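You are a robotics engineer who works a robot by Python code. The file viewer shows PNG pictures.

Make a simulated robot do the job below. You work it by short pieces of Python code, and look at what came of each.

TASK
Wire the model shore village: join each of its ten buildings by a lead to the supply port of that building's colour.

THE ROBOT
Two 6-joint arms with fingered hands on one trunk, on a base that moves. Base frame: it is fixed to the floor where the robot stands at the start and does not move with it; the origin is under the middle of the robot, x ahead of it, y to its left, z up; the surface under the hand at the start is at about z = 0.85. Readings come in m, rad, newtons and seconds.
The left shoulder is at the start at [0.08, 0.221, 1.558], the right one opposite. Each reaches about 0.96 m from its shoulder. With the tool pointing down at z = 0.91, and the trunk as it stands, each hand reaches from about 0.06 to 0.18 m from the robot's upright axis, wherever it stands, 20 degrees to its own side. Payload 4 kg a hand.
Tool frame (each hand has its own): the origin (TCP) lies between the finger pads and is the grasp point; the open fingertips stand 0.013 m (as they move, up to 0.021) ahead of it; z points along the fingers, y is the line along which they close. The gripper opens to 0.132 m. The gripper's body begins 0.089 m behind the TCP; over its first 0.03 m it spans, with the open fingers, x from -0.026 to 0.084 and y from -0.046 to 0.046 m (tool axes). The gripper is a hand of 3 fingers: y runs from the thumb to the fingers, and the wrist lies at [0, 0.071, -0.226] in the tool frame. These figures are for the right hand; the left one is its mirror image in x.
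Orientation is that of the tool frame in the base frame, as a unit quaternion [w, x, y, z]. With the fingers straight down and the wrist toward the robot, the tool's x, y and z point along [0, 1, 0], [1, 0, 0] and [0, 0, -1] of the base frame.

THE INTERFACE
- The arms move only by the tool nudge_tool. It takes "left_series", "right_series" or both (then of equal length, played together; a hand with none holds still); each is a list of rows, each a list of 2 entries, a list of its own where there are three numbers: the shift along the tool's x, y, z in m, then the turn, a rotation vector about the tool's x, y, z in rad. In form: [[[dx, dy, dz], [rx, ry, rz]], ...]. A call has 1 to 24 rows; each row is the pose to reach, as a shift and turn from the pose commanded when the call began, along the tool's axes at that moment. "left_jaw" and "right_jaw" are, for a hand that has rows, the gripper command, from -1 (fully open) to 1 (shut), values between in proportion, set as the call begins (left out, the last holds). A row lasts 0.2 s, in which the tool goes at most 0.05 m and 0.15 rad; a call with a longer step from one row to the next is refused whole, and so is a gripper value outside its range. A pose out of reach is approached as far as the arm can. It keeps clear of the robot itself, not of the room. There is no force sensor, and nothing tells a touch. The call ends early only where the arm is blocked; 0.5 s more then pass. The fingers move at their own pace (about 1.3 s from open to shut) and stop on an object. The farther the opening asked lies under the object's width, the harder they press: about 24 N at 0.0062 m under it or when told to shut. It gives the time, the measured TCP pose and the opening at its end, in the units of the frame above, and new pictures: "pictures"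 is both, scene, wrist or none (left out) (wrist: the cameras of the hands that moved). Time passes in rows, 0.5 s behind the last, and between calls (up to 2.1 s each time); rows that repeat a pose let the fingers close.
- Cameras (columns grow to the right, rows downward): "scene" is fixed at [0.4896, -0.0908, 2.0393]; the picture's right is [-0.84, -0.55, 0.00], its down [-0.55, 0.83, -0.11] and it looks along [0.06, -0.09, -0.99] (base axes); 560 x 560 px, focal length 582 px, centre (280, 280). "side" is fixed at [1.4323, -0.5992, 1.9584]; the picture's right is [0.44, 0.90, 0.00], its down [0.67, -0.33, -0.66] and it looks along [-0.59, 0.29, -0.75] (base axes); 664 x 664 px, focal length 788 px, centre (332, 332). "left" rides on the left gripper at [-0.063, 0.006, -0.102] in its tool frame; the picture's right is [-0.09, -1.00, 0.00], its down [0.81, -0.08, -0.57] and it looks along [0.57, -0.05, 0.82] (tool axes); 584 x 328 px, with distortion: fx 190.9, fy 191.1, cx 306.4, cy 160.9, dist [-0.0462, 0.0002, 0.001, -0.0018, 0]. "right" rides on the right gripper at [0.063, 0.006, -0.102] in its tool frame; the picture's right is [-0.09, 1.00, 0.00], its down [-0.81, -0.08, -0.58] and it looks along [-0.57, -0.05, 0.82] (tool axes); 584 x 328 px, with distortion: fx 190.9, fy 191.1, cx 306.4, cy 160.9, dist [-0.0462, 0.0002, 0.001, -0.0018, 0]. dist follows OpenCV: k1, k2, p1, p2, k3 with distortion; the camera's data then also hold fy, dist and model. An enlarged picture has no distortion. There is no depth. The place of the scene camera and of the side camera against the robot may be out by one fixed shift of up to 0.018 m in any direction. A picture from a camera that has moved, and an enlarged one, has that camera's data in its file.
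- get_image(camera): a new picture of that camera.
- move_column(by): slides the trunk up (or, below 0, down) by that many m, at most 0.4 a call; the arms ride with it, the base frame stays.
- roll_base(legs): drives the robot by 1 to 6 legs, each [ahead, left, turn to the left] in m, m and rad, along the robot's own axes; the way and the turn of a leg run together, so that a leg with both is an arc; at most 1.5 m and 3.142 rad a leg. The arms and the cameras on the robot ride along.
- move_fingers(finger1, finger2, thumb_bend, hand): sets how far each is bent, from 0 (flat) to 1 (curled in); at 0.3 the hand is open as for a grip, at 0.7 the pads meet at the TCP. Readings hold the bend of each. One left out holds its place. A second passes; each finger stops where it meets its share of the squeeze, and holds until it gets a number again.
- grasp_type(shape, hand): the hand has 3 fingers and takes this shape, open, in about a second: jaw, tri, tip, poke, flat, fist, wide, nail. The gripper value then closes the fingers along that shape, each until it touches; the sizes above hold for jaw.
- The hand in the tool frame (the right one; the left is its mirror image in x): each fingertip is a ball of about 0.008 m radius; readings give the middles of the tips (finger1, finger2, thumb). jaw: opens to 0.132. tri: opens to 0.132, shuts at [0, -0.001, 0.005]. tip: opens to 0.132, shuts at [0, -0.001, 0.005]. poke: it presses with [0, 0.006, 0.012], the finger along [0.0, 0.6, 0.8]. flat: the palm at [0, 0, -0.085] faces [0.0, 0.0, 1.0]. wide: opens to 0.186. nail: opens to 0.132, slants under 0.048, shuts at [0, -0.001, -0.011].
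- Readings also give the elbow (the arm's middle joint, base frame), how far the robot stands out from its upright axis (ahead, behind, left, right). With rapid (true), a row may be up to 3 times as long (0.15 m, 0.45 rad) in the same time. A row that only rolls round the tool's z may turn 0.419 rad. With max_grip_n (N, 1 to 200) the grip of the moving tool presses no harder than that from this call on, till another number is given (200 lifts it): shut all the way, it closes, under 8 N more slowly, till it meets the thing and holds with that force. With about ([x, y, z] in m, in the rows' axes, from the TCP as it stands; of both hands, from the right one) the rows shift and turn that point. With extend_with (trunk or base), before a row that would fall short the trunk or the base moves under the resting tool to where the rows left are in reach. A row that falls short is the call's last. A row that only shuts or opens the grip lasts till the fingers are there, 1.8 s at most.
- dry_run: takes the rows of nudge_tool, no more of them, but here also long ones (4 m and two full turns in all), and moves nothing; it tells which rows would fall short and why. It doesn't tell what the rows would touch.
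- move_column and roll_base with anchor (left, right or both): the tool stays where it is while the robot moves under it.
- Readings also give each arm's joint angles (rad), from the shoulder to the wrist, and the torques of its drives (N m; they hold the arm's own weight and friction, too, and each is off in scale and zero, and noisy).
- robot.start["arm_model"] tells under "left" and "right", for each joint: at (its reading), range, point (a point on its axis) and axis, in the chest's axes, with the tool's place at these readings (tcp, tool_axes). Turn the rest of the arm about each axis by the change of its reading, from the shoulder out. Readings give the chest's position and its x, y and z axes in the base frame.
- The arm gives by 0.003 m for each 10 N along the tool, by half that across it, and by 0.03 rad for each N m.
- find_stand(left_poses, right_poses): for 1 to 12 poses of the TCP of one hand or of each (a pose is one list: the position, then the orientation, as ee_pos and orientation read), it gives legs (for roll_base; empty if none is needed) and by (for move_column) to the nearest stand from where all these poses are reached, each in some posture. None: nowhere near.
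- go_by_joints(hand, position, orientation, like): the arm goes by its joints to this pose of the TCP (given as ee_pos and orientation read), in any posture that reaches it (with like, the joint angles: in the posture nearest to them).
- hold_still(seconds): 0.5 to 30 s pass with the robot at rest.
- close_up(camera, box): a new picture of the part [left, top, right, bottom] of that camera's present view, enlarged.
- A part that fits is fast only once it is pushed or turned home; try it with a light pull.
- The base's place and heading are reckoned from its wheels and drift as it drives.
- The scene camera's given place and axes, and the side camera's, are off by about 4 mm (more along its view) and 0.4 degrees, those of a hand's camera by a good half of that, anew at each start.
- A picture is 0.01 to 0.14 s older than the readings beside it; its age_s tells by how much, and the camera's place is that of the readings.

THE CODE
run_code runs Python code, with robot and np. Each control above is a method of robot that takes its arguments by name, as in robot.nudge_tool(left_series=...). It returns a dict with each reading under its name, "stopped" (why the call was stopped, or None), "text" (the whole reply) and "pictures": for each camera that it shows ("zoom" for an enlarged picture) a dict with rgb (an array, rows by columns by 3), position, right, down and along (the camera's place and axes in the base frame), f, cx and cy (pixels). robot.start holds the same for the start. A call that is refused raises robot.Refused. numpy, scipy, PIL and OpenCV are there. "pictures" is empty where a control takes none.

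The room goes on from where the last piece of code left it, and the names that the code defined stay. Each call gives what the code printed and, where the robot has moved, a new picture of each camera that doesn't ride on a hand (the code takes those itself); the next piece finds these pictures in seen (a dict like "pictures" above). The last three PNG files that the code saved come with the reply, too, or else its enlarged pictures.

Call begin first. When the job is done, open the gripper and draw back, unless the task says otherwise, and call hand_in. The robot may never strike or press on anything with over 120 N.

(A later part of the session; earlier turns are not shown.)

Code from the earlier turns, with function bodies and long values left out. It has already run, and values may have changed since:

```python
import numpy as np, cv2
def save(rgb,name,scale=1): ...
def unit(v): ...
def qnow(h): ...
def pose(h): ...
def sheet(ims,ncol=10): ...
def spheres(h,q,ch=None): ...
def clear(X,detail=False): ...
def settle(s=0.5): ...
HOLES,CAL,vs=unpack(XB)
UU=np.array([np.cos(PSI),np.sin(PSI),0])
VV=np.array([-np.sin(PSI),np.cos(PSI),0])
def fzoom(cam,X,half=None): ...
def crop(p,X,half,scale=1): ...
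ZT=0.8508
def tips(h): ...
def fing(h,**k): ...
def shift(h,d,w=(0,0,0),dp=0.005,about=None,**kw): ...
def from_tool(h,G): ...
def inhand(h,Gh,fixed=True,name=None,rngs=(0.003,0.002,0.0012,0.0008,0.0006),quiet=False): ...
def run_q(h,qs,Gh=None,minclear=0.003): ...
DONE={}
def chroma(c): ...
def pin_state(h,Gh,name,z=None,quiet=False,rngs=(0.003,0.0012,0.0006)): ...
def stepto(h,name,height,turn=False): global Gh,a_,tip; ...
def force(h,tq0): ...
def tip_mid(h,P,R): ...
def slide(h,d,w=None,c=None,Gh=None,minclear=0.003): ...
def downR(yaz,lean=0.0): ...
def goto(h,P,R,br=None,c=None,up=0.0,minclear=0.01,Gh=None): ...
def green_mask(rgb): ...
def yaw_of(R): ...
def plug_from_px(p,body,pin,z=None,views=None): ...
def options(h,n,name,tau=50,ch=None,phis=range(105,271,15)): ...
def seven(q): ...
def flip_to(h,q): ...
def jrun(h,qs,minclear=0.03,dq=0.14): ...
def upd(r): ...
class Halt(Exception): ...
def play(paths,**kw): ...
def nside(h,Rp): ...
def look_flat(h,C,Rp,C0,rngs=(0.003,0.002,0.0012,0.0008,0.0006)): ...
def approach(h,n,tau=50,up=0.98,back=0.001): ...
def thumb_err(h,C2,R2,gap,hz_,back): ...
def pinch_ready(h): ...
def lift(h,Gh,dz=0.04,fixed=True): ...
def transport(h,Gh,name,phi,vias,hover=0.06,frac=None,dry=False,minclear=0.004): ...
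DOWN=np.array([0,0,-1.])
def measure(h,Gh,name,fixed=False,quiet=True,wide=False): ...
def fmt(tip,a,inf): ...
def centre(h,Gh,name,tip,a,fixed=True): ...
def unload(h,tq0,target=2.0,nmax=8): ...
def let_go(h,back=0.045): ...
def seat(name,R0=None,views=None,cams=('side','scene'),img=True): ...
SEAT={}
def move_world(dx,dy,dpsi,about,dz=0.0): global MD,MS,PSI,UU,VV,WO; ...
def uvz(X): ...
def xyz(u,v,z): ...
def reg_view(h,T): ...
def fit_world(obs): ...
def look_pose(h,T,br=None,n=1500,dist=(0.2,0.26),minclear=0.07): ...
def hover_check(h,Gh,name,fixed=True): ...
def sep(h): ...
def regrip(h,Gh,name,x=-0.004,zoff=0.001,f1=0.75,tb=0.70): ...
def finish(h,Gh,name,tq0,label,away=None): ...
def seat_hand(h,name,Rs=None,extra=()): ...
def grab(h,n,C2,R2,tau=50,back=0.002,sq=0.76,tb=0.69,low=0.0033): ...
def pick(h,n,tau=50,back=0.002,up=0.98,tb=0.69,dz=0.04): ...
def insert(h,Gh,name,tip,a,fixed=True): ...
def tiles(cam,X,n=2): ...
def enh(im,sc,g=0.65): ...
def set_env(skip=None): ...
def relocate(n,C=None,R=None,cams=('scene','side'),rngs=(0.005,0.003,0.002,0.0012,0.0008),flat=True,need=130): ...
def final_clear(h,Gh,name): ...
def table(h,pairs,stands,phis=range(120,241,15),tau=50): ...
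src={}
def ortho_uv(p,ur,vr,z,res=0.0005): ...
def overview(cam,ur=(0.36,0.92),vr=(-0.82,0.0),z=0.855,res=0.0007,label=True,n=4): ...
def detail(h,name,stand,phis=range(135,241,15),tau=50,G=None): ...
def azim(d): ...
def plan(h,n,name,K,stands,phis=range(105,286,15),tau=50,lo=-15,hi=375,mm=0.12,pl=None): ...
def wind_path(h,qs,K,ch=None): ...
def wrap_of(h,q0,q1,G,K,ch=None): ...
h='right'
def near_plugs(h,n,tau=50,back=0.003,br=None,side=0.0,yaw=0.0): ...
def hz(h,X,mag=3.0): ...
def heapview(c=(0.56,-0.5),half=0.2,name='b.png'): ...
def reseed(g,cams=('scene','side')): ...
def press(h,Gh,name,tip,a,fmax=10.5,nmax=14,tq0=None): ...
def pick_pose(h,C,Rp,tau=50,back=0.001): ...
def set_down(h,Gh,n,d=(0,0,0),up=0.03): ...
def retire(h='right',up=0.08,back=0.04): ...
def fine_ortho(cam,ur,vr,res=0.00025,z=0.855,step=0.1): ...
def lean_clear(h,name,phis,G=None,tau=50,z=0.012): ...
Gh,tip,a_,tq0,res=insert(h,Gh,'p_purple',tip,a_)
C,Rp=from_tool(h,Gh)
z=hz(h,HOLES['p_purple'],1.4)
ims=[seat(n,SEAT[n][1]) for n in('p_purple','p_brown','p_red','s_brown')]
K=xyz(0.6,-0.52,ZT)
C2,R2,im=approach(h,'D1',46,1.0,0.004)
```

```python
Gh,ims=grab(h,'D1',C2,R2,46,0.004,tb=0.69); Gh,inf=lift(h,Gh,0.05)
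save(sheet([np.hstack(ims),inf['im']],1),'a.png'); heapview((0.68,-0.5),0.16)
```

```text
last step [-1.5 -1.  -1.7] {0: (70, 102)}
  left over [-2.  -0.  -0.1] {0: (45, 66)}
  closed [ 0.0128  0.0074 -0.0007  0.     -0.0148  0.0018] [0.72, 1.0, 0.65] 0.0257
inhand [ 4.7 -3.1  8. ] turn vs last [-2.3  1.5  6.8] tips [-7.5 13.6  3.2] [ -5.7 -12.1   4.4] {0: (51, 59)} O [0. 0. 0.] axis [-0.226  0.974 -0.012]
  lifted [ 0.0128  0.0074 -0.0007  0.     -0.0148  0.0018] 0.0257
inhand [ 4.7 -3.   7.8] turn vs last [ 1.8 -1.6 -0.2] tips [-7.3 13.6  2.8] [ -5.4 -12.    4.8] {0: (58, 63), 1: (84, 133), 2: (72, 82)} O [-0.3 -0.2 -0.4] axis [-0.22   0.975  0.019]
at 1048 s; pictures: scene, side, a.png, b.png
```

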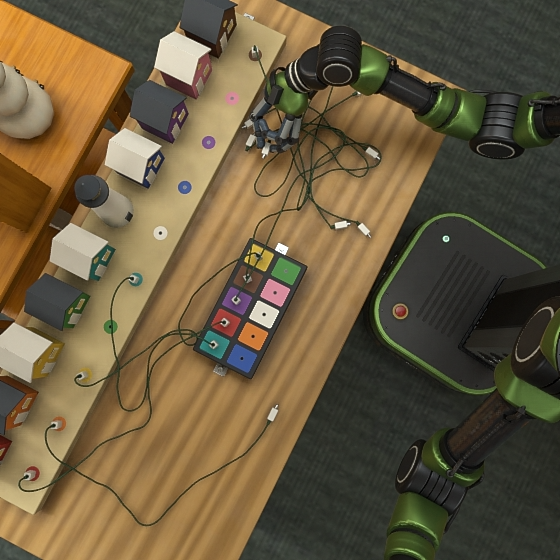

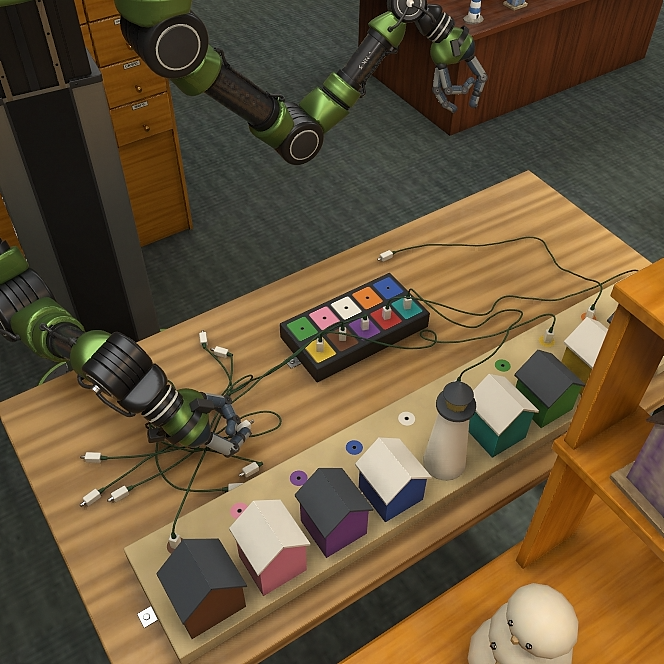

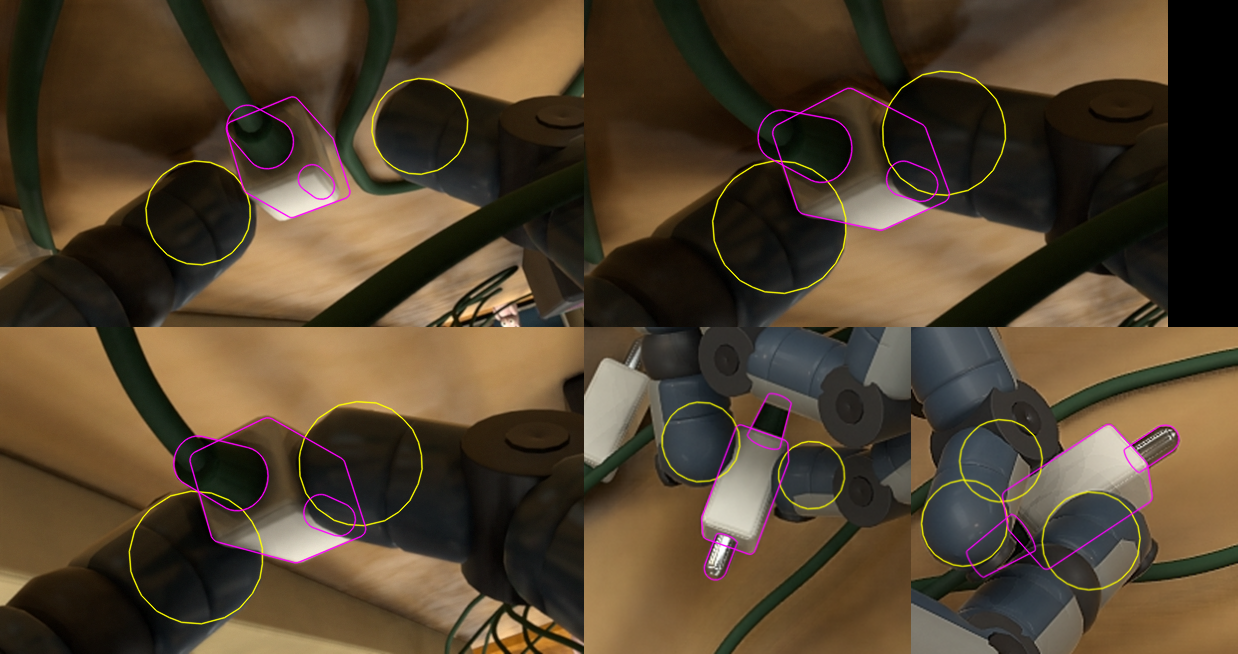

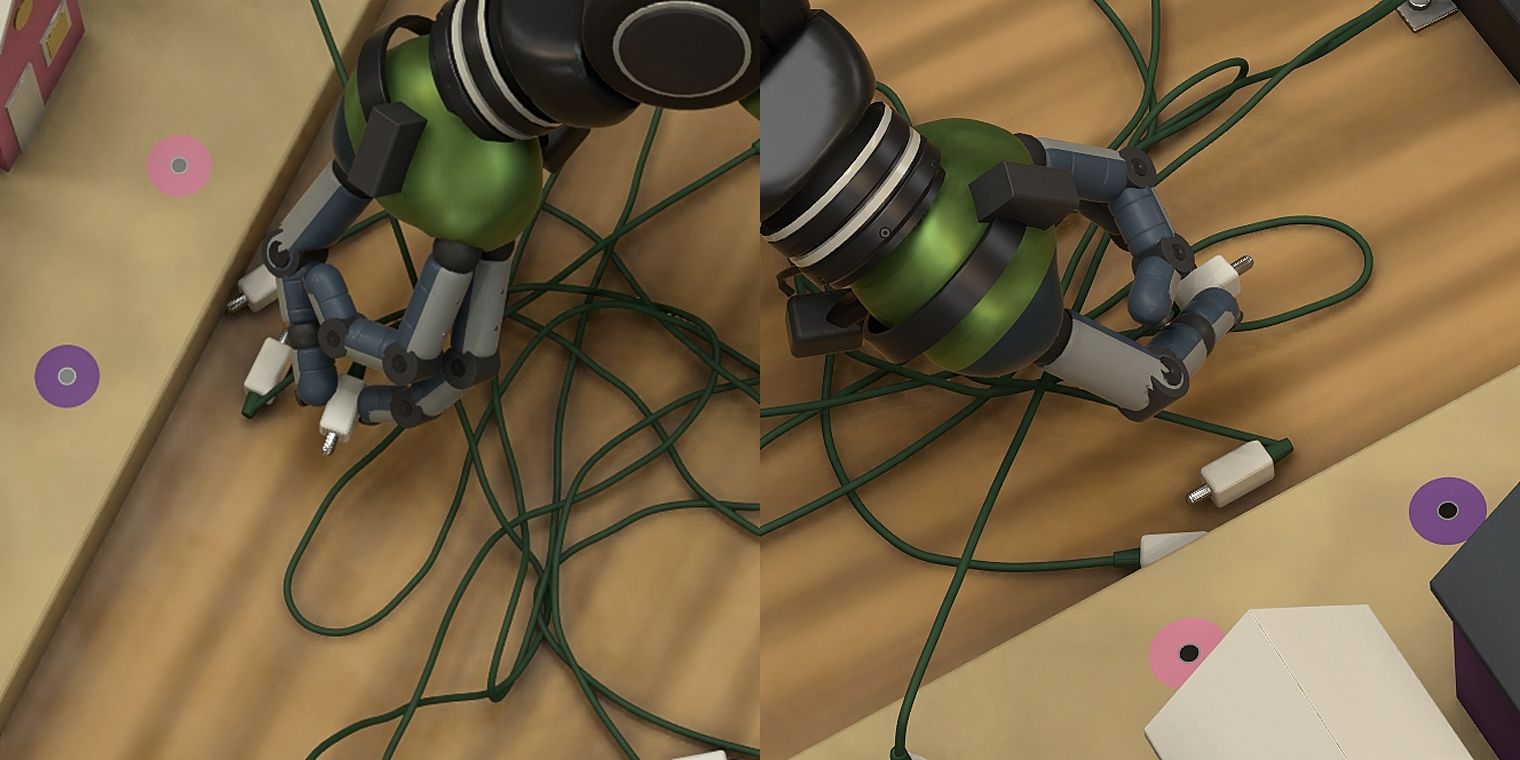

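```python
qs=transport(h,Gh,'s_purple',220,[(0.68,-0.445,0.955),(0.70,-0.42,0.975),(0.75,-0.425,0.972)],frac=[0.05,0.65,1.0],dry=True)
print(np.round(wind_path(h,qs,K)[::5]))
k=len(qs)*6//10; run_q(h,qs[:k],Gh); settle(); print(sep(h),np.round(uvz(from_tool(h,Gh)[0]),3))
heapview((0.64,-0.47),0.24)
```

```text
transport True {'n': 47, 'margin': 0.531, 'clear': (0.0279, 'houses', 6), 'plug': 0.0375, 'armarm': 0.384, 'minq5': 1.24} [-0.28  0.78  0.98  1.2  -1.38  1.14]
[  41.   22.   -1.  -26.  -57.  -90. -117. -138. -156. -165.]
0.0257 [ 0.701 -0.419  0.974]
at 1055 s; pictures: scene, side, b.png
```

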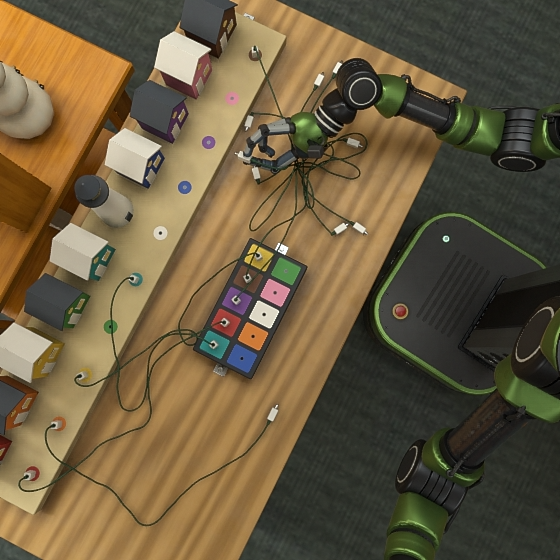

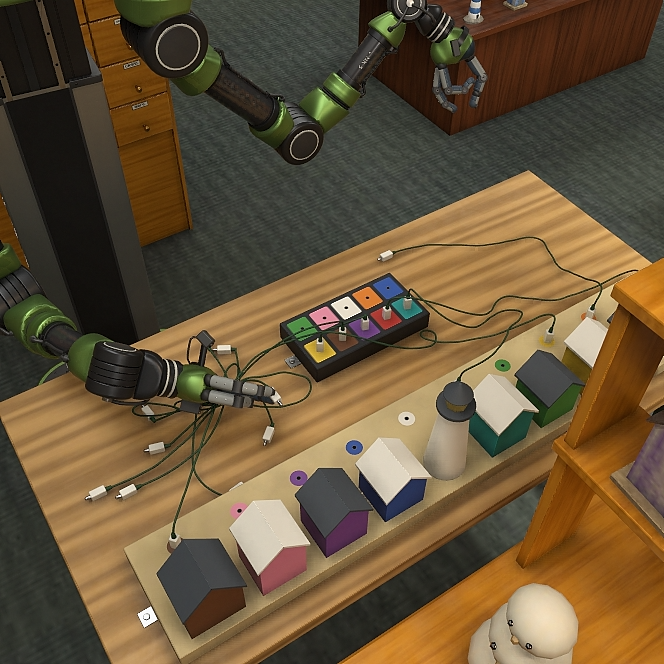

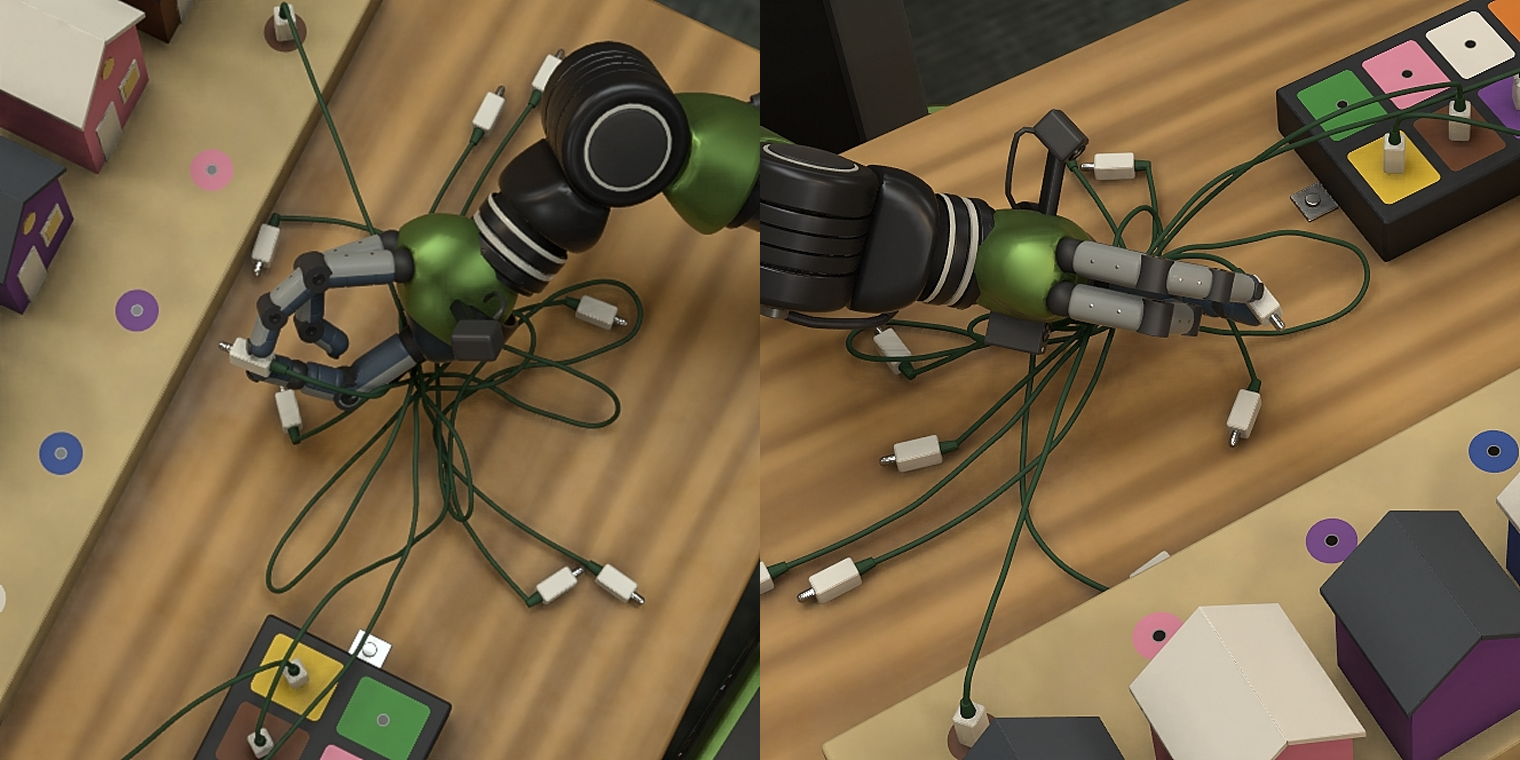

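```python
Gh,inf=inhand(h,Gh,fixed=('scene',))
transport(h,Gh,'s_purple',220,[(0.75,-0.425,0.968)],frac=[1.0]); print(sep(h))
Gh,tip,a_=hover_check(h,Gh,'s_purple',fixed=True); final_clear(h,Gh,'s_purple')
heapview((0.64,-0.45),0.26)
```

```text
inhand [ 6.8 -3.1  4.5] turn vs last [-0.3  4.5  0.8] tips [-3.7 12.5  1.8] [ -2.3 -13.2   3.7] {0: (64, 85), 1: (126, 161)} O [0.9 2.4 1.7] axis [ 0.983  0.155 -0.099]
transport True {'n': 19, 'margin': 0.482, 'clear': (0.0282, 'houses', 6), 'plug': 0.0375, 'armarm': 0.383, 'minq5': 1.33} [-0.29  0.82  0.93  1.16 -1.39  1.2 ]
0.0257
inhand [ 6.4 -3.2  6.6] turn vs last [-2.4  3.6  1.1] tips [-5.4 13.   3.1] [ -4.6 -12.7   4. ] {0: (78, 94), 1: (90, 101), 2: (110, 129)} O [-0.8  0.2  1.3] axis [ 0.055  0.03  -0.998]
pin tip mm [ 1.15  1.27 34.84] tilt deg [ 1.8 -3.1] reg [-0.8  0.4  0.9  2.2  0.4 -2.1] {'s_blue': 105, 's_purple': 48, 's_white': 72, 's_pink': 43} sd [0.17 0.08 0.09]
final clearance {'board': (0.0018, 5), 'houses': (0.0223, 14)} marg 0.31
at 1063 s; pictures: scene, side, a.png, b.png
```

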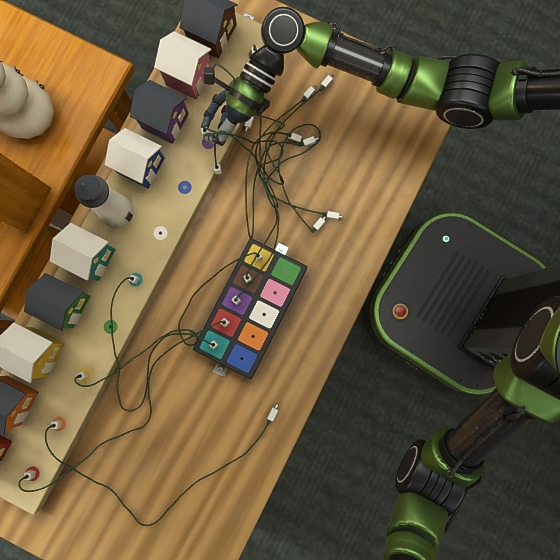

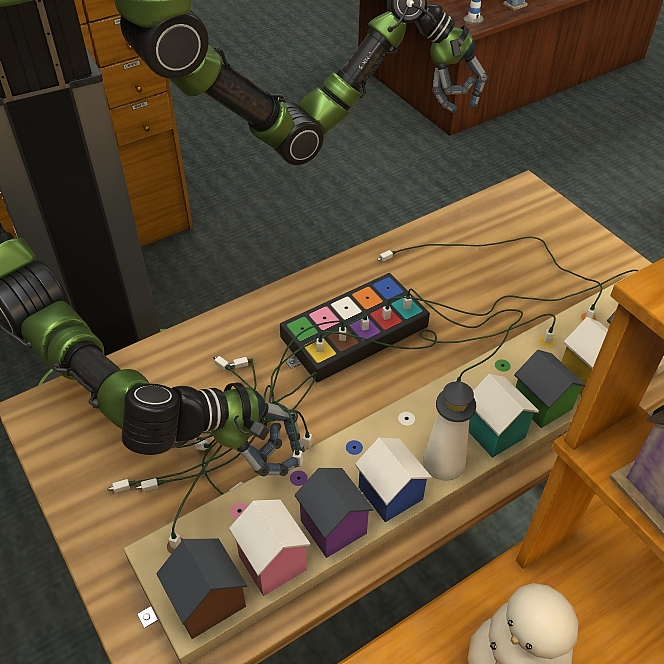

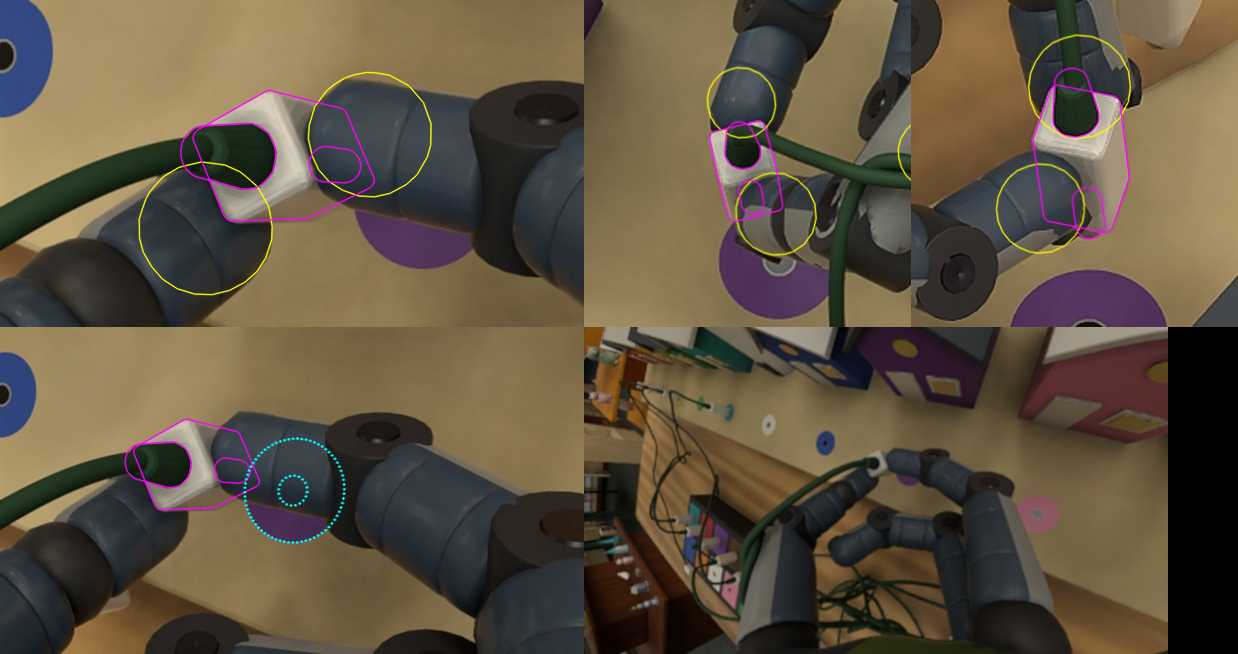

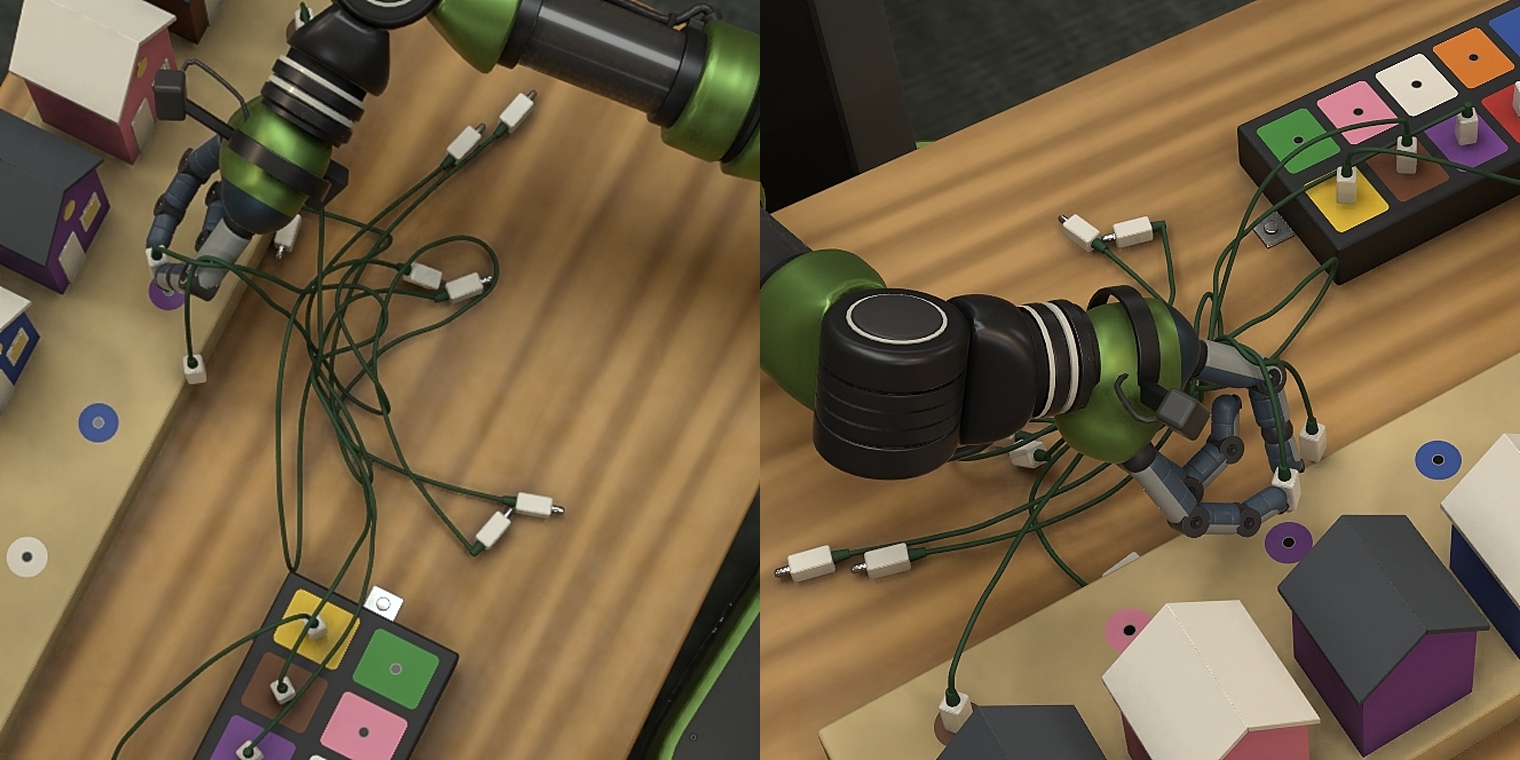

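```python
X=xyz(0.76,-0.39,0.91); a=crop(fzoom('scene',X),X,200); b=crop(fzoom('side',X),X,200)
save(np.hstack([cv2.resize(a['rgb'],None,fx=1.8,fy=1.8),cv2.resize(b['rgb'],None,fx=1.8,fy=1.8)]),'a.png'); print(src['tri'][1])
```

```text
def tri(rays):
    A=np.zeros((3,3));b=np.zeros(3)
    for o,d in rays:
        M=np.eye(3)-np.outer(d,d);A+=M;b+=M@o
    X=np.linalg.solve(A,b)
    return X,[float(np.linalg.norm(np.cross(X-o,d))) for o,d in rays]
at 1065 s; pictures: a.png
```

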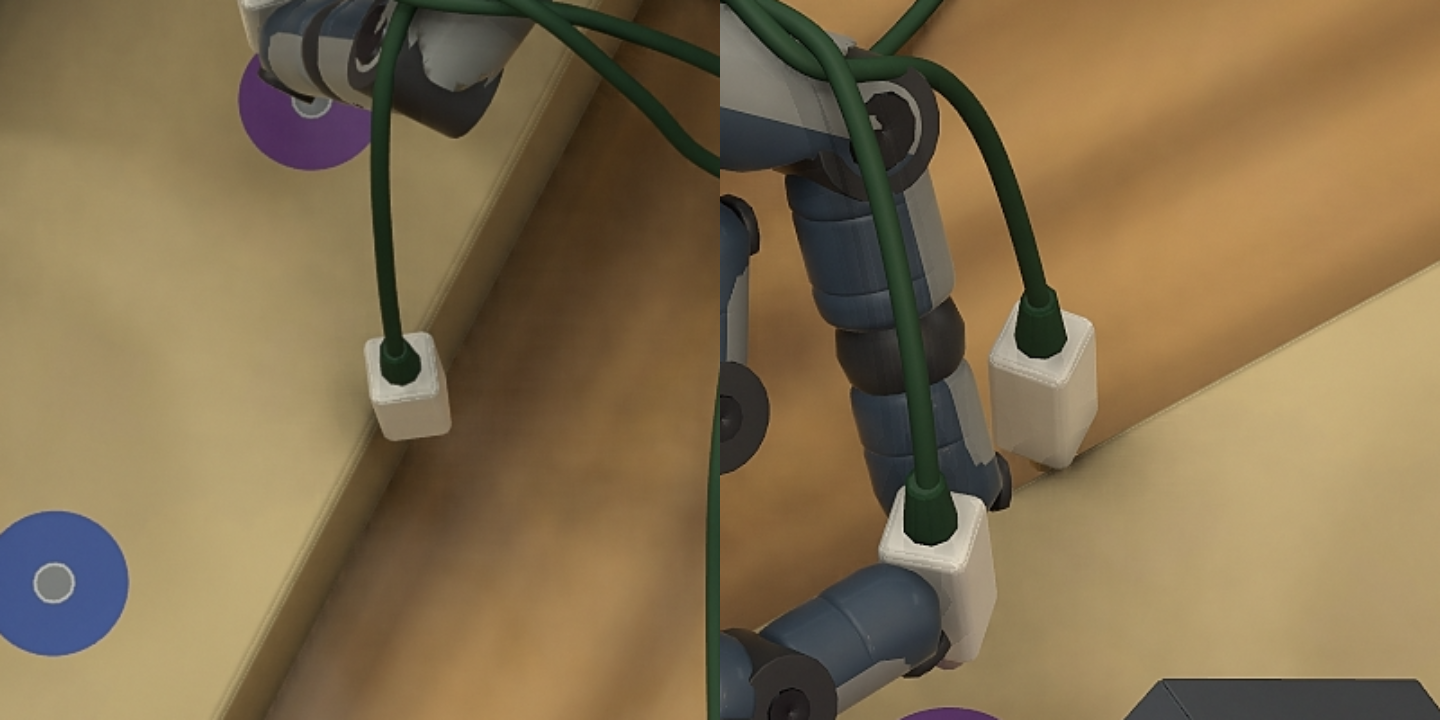

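```python
Gh,tip,a_,tq0,res=insert(h,Gh,'s_purple',tip,a_)
im=seat('s_purple',from_tool(h,Gh)[1]); save(im,'c.png',1.5); heapview((0.68,-0.43),0.2)
```

```text
8mm tip [0.14 1.7  9.25] tilt [0.7 1. ] reg 237 fit 252 f [-5.  12.9  2.9] th [ -4.2 -12.8   3.9]
  2mm tip [-0.18 -2.16  2.36] tilt [-0.3 -1.2] reg 246 fit 84 f [-4.3 12.5  3. ] th [ -3.6 -13.2   3. ]
  2mm tip [0.26 0.36 2.56] tilt [0.1 0.4] reg 236 fit 85 f [-4.3 12.5  2.9] th [ -3.5 -13.3   3. ]
   0 F [ 1.1 -0.8  1. ] tip [ 0.21 -1.01 -0.3 ] tilt [ 0.5 -1.2] reg 276 fit 88 f [-3.9 12.5  2.8] th [ -3.8 -13.3   2.9] 0.0257
   1 F [ 1.2 -1.9  2.4] tip [ 0.08 -0.79 -1.41] tilt [-0.1 -2.4] reg 277 fit 89 f [-4.  12.6  3.1] th [ -4.  -13.1   2.8] 0.0257
   2 F [ 1.3 -1.3  4.5] tip [ 0.18 -0.94 -2.07] tilt [ 0.6 -1. ] reg 275 fit 83 f [-3.7 12.6  2.8] th [ -3.5 -13.2   2.8] 0.0257
   3 F [ 0.2 -1.6  6.4] tip [ 0.22 -0.97 -3.44] tilt [-0.1 -1.3] reg 251 fit 90 f [-3.3 12.6  2.8] th [ -3.  -13.1   2.8] 0.0257
   4 F [ 1.2 -1.6  8.9] tip [ 0.15 -0.95 -4.15] tilt [ 0.6 -1. ] reg 254 fit 87 f [-2.9 12.7  2.7] th [ -2.7 -13.    2.7] 0.0257
   5 F [ 0.9 -1.6  8.2] tip [ 0.47 -1.09 -7.8 ] tilt [ 1.6 -0.2] reg 253 fit 81 f [-2.5 12.6  2.4] th [ -2.4 -12.6   2.9] 0.0252
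   6 F [ 0.6 -2.3  8.1] tip [ 0.32 -0.94 -8.75] tilt [ 0.8 -1. ] reg 254 fit 85 f [-2.7 12.8  2.7] th [ -2.6 -12.5   2.9] 0.0252
   7 F [ 1.  -0.8 10.3] tip [ 0.4  -1.1  -8.72] tilt [ 0.8 -1. ] reg 255 fit 94 f [-2.4 12.8  2.6] th [ -1.7 -13.5   1.7] 0.0263
   8 F [-0.5 -2.  11.5] tip [ 0.25 -0.89 -8.93] tilt [ 0.3 -1. ] reg 257 fit 94 f [-1.6 11.5  3. ] th [ -0.4 -13.5   1.2] 0.025
   -> home
s_purple centre height 12.5 lowest edge 0.43 tilt 0.6 xy [ 0.2 -0. ] {0: (94, 121), 1: (68, 111)}
at 1084 s; pictures: scene, side, a.png, c.png, b.png
```

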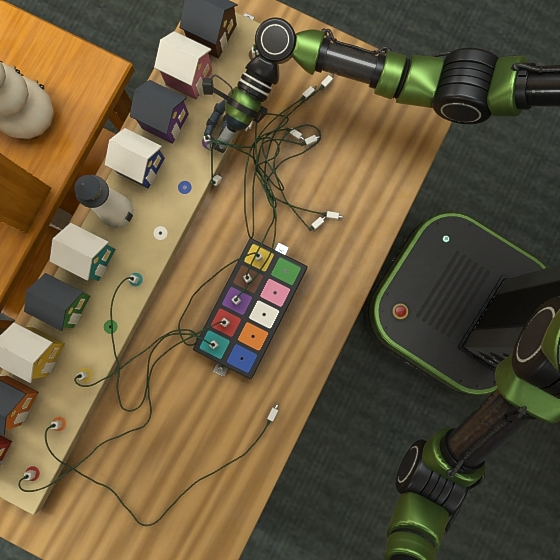

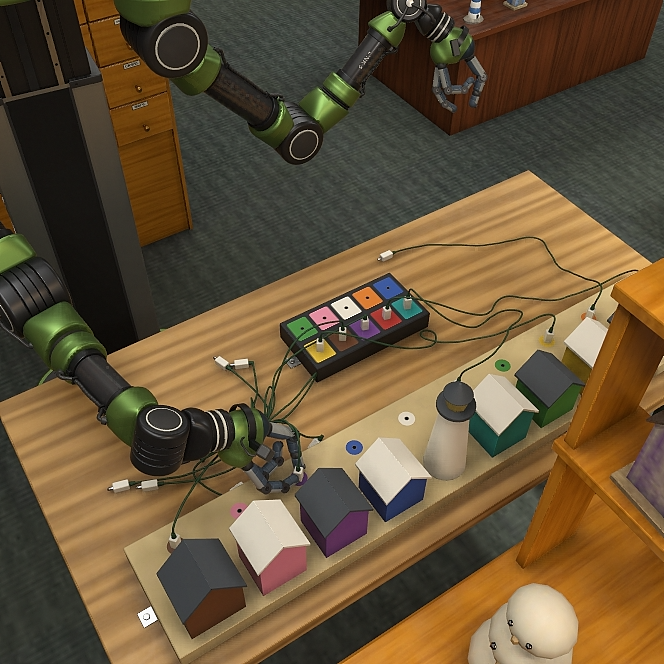

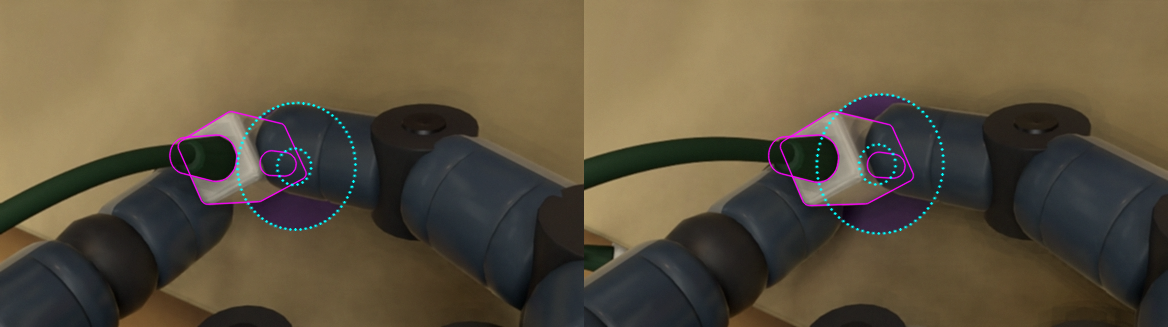

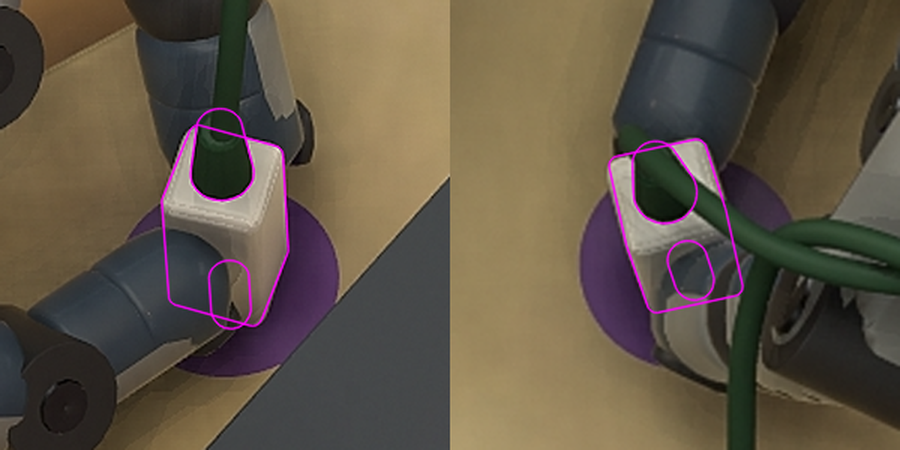

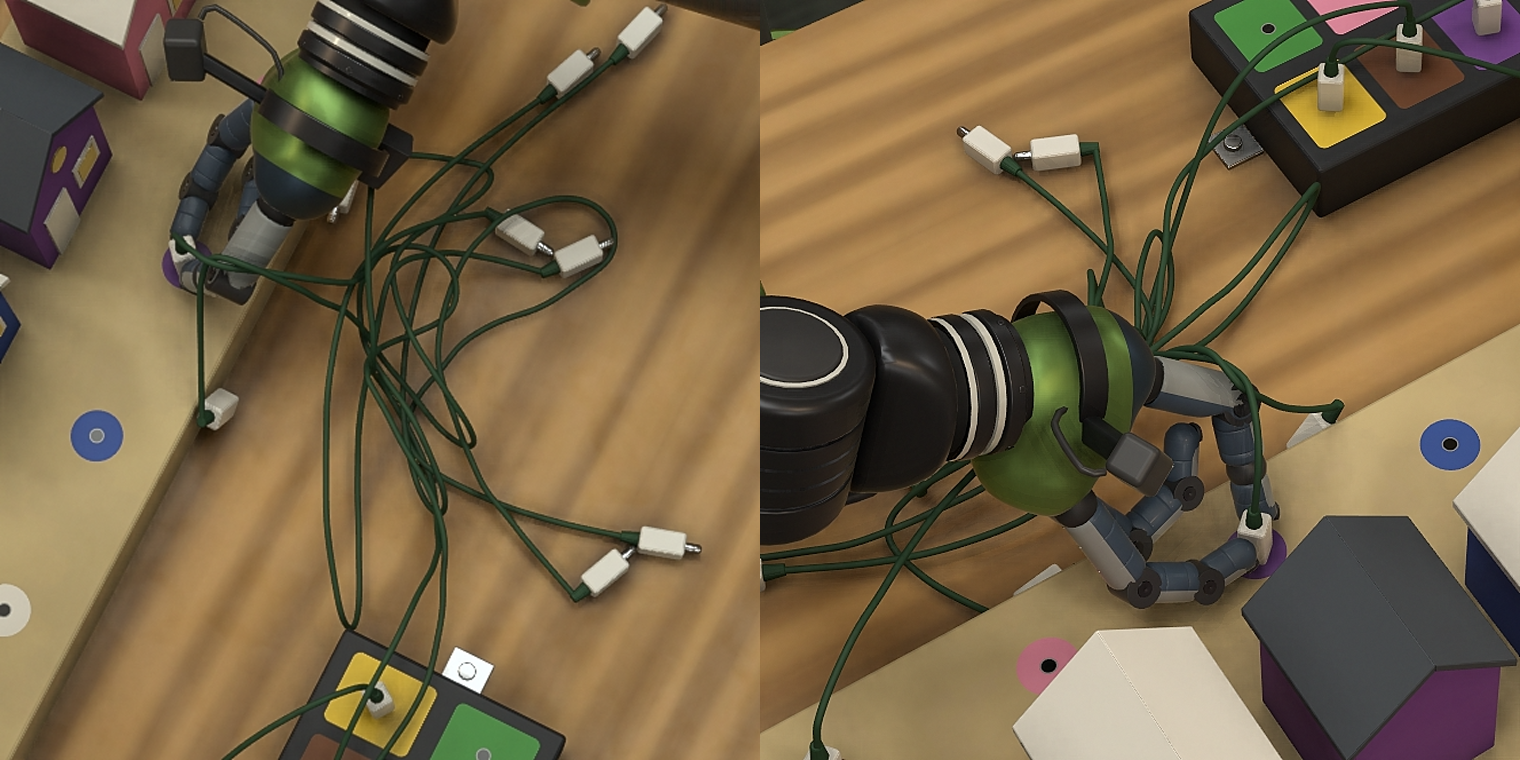

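```python
lib='''
def let_go(h,back=0.05,rise=0.4):
    fing(h,finger1=0.62,thumb_bend=0.645); P,R=pose(h); C,Rp=from_tool(h,GLAST[0]); d=Rp[:,2].copy(); d[2]=0; d=unit(d)+np.array([0,0,rise])
    try: shift(h,unit(d)*back,dp=0.008)
    except RuntimeError: slide(h,unit(d)*back)
GLAST=[None]
def finish(h,Gh,name,tq0,label,rise=0.4,back=0.05):
    unload(h,tq0,1.0); shift(h,[0,0,0.0012]); settle(); F=force(h,tq0); Gh,tip,a,inf=measure(h,Gh,name,wide=True); print('  pull',np.round(F,1),fmt(tip,a,inf))
    shift(h,np.r_[np.clip(a[:2]*0.016,-0.001,0.001),-0.0015]); settle(); GLAST[0]=Gh
    Cs,Rs=from_tool(h,Gh); let_go(h,back,rise); DONE[name]=label; settle(); set_env()
    return seat_hand(h,name,Rs)
'''
open('/workdir/lib48.py','w').write(lib); exec(lib)
C,Rp=from_tool(h,Gh); print(np.round(Rp[:,2],2),np.round(pose(h)[1][:,2],2))
im=finish(h,Gh,'s_purple',tq0,'D1',rise=0.25); save(im,'a.png',1.5); heapview((0.68,-0.43),0.2)
```

```text
[-0.64 -0.77  0.01] [ 0.33  0.52 -0.79]
  unloaded [-1.3 -1.2 -3.5]
  pull [-0.2 -0.4 -4.7] tip [-0.09 -0.69 -9.06] tilt [-1.5 -1.5] reg 251 fit 88 f [-3.8 11.3  2.3] th [ -2.5 -13.1   2.6]
  reg [0.2 0.1 0.2] {'s_blue': 93, 's_purple': 108, 's_white': 72, 's_pink': 57}
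s_purple centre height 12.61 lowest edge 0.37 tilt 2.1 xy [-0.6 -0.3] {0: (90, 153)}
at 1097 s; pictures: scene, side, a.png, b.png
```

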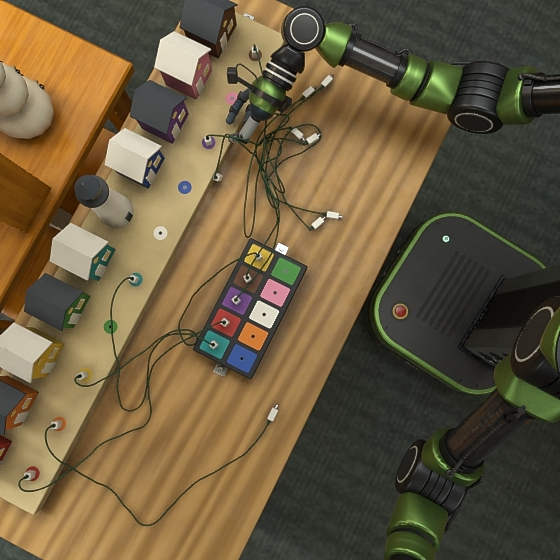

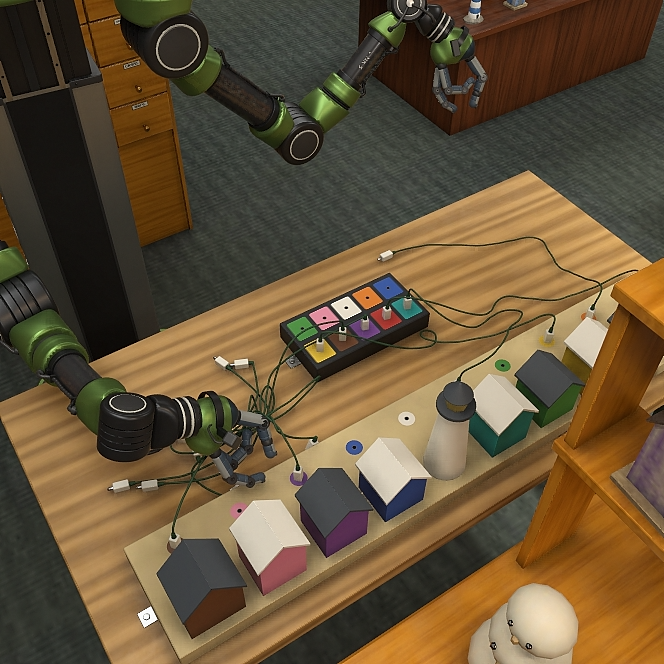

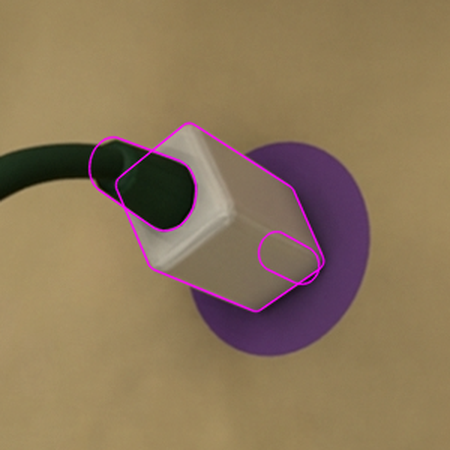

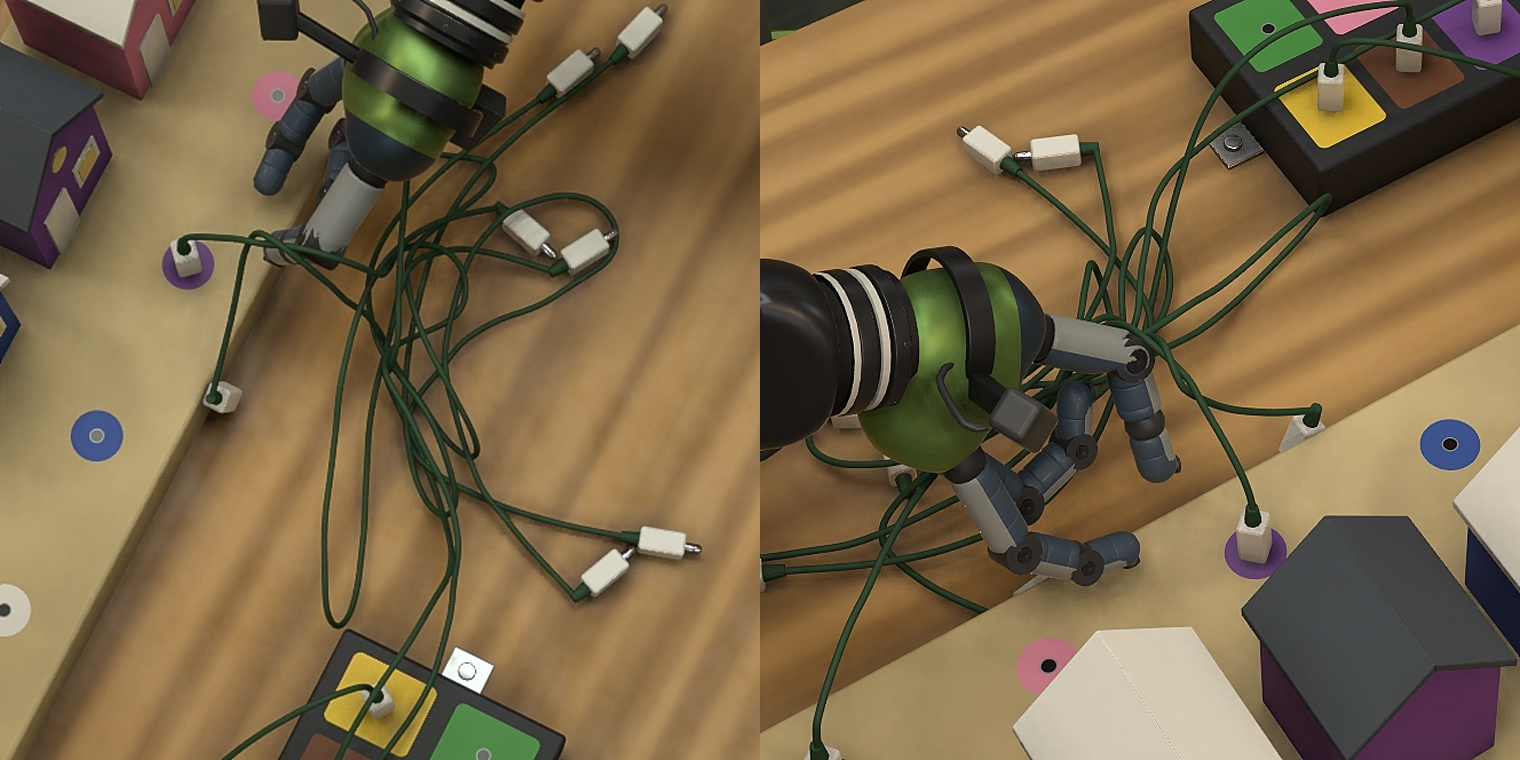

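```python
P,R=pose(h); T=P+R@tips(h)[2]; print(np.round(uvz(T),3),np.round(qnow(h),2))
w=unit(np.cross(R[:,2],DOWN))*np.radians(20)
try: shift(h,-0.035*VV+[0,0,0.004],w,about=T,dp=0.006)
except RuntimeError as e: print(e)
settle(); print(np.round(qnow(h),2),clear(spheres(h,qnow(h)),True)); heapview((0.72,-0.47),0.14)
```

```text
[ 0.751 -0.459  0.914] [-0.25  0.69  1.11  1.14 -1.47  1.29]
[-0.26  0.86  0.95  0.91 -1.65  1.49] (np.float64(0.02125761587728326), 'board', np.int64(5))
at 1100 s; pictures: scene, side, b.png
```

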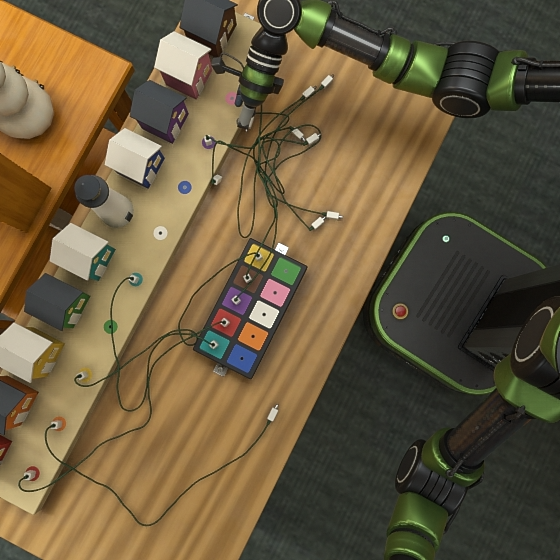

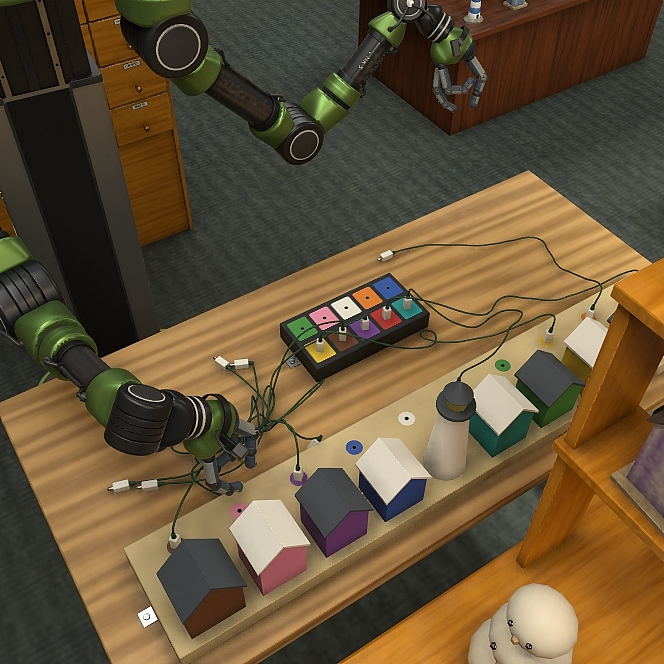

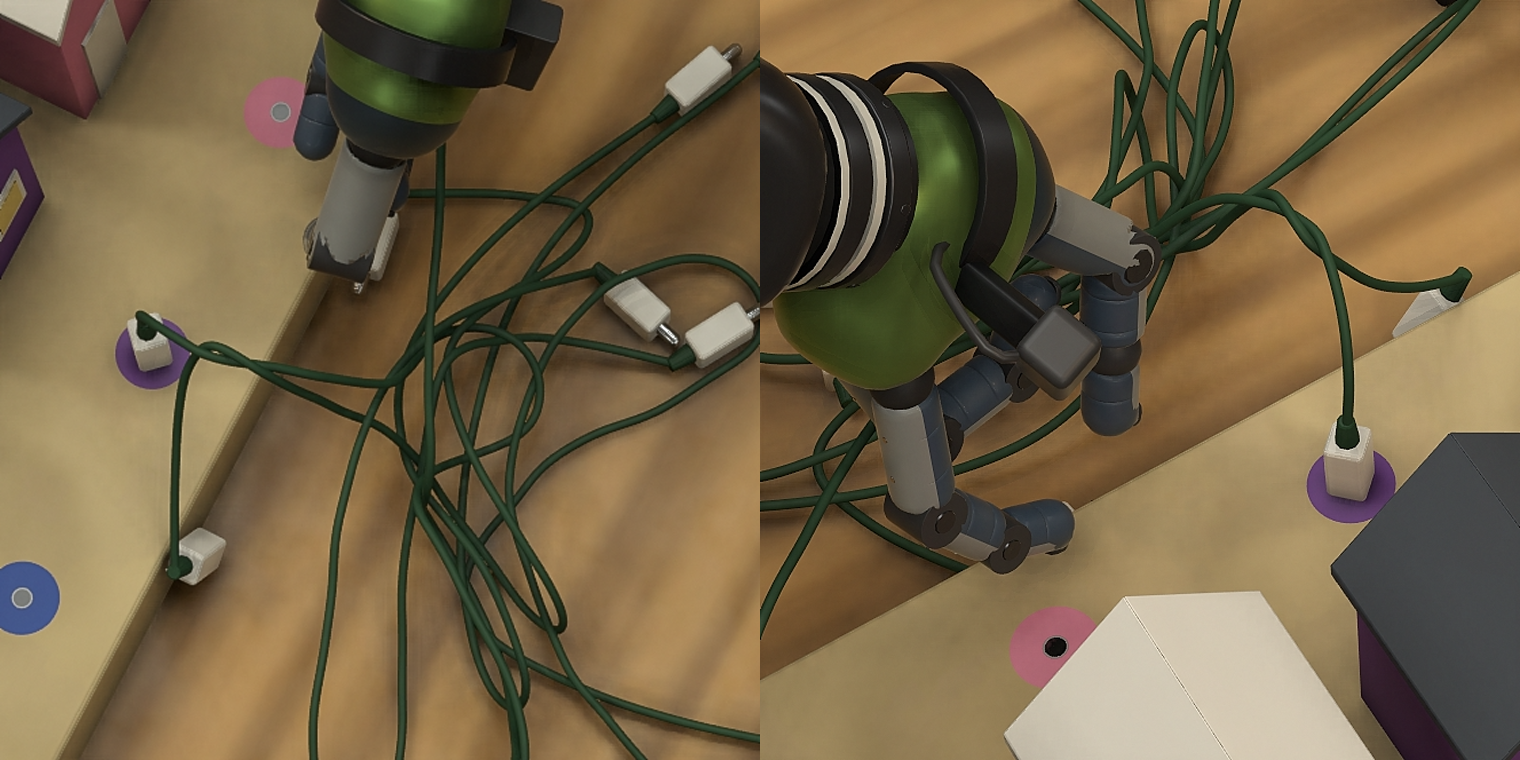

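```python
slide(h,[0,0,0.1]-0.02*UU); retire(up=0.01,back=0.02)
ims=[seat(n,SEAT[n][1]) for n in('s_purple','p_purple','p_brown','s_brown')]
save(fine_ortho('scene',(0.46,0.83),(-0.68,-0.27),0.0003),'a.png'); save(fine_ortho('side',(0.46,0.83),(-0.68,-0.27),0.0003),'b.png')
```

```text
s_purple centre height 12.41 lowest edge 0.13 tilt 2.2 xy [-0.5 -0. ] {0: (107, 145), 1: (68, 134)}
p_purple centre height 12.35 lowest edge 0.18 tilt 1.6 xy [ 0.2 -0.1] {0: (110, 145), 1: (75, 121)}
p_brown centre height 12.52 lowest edge 0.44 tilt 0.9 xy [ 0. -0.] {0: (103, 145), 1: (69, 121)}
s_brown centre height 12.47 lowest edge 0.16 tilt 2.4 xy [-0.6  0.2] {0: (79, 119), 1: (109, 142)}
at 1113 s; pictures: scene, side, a.png, b.png
```

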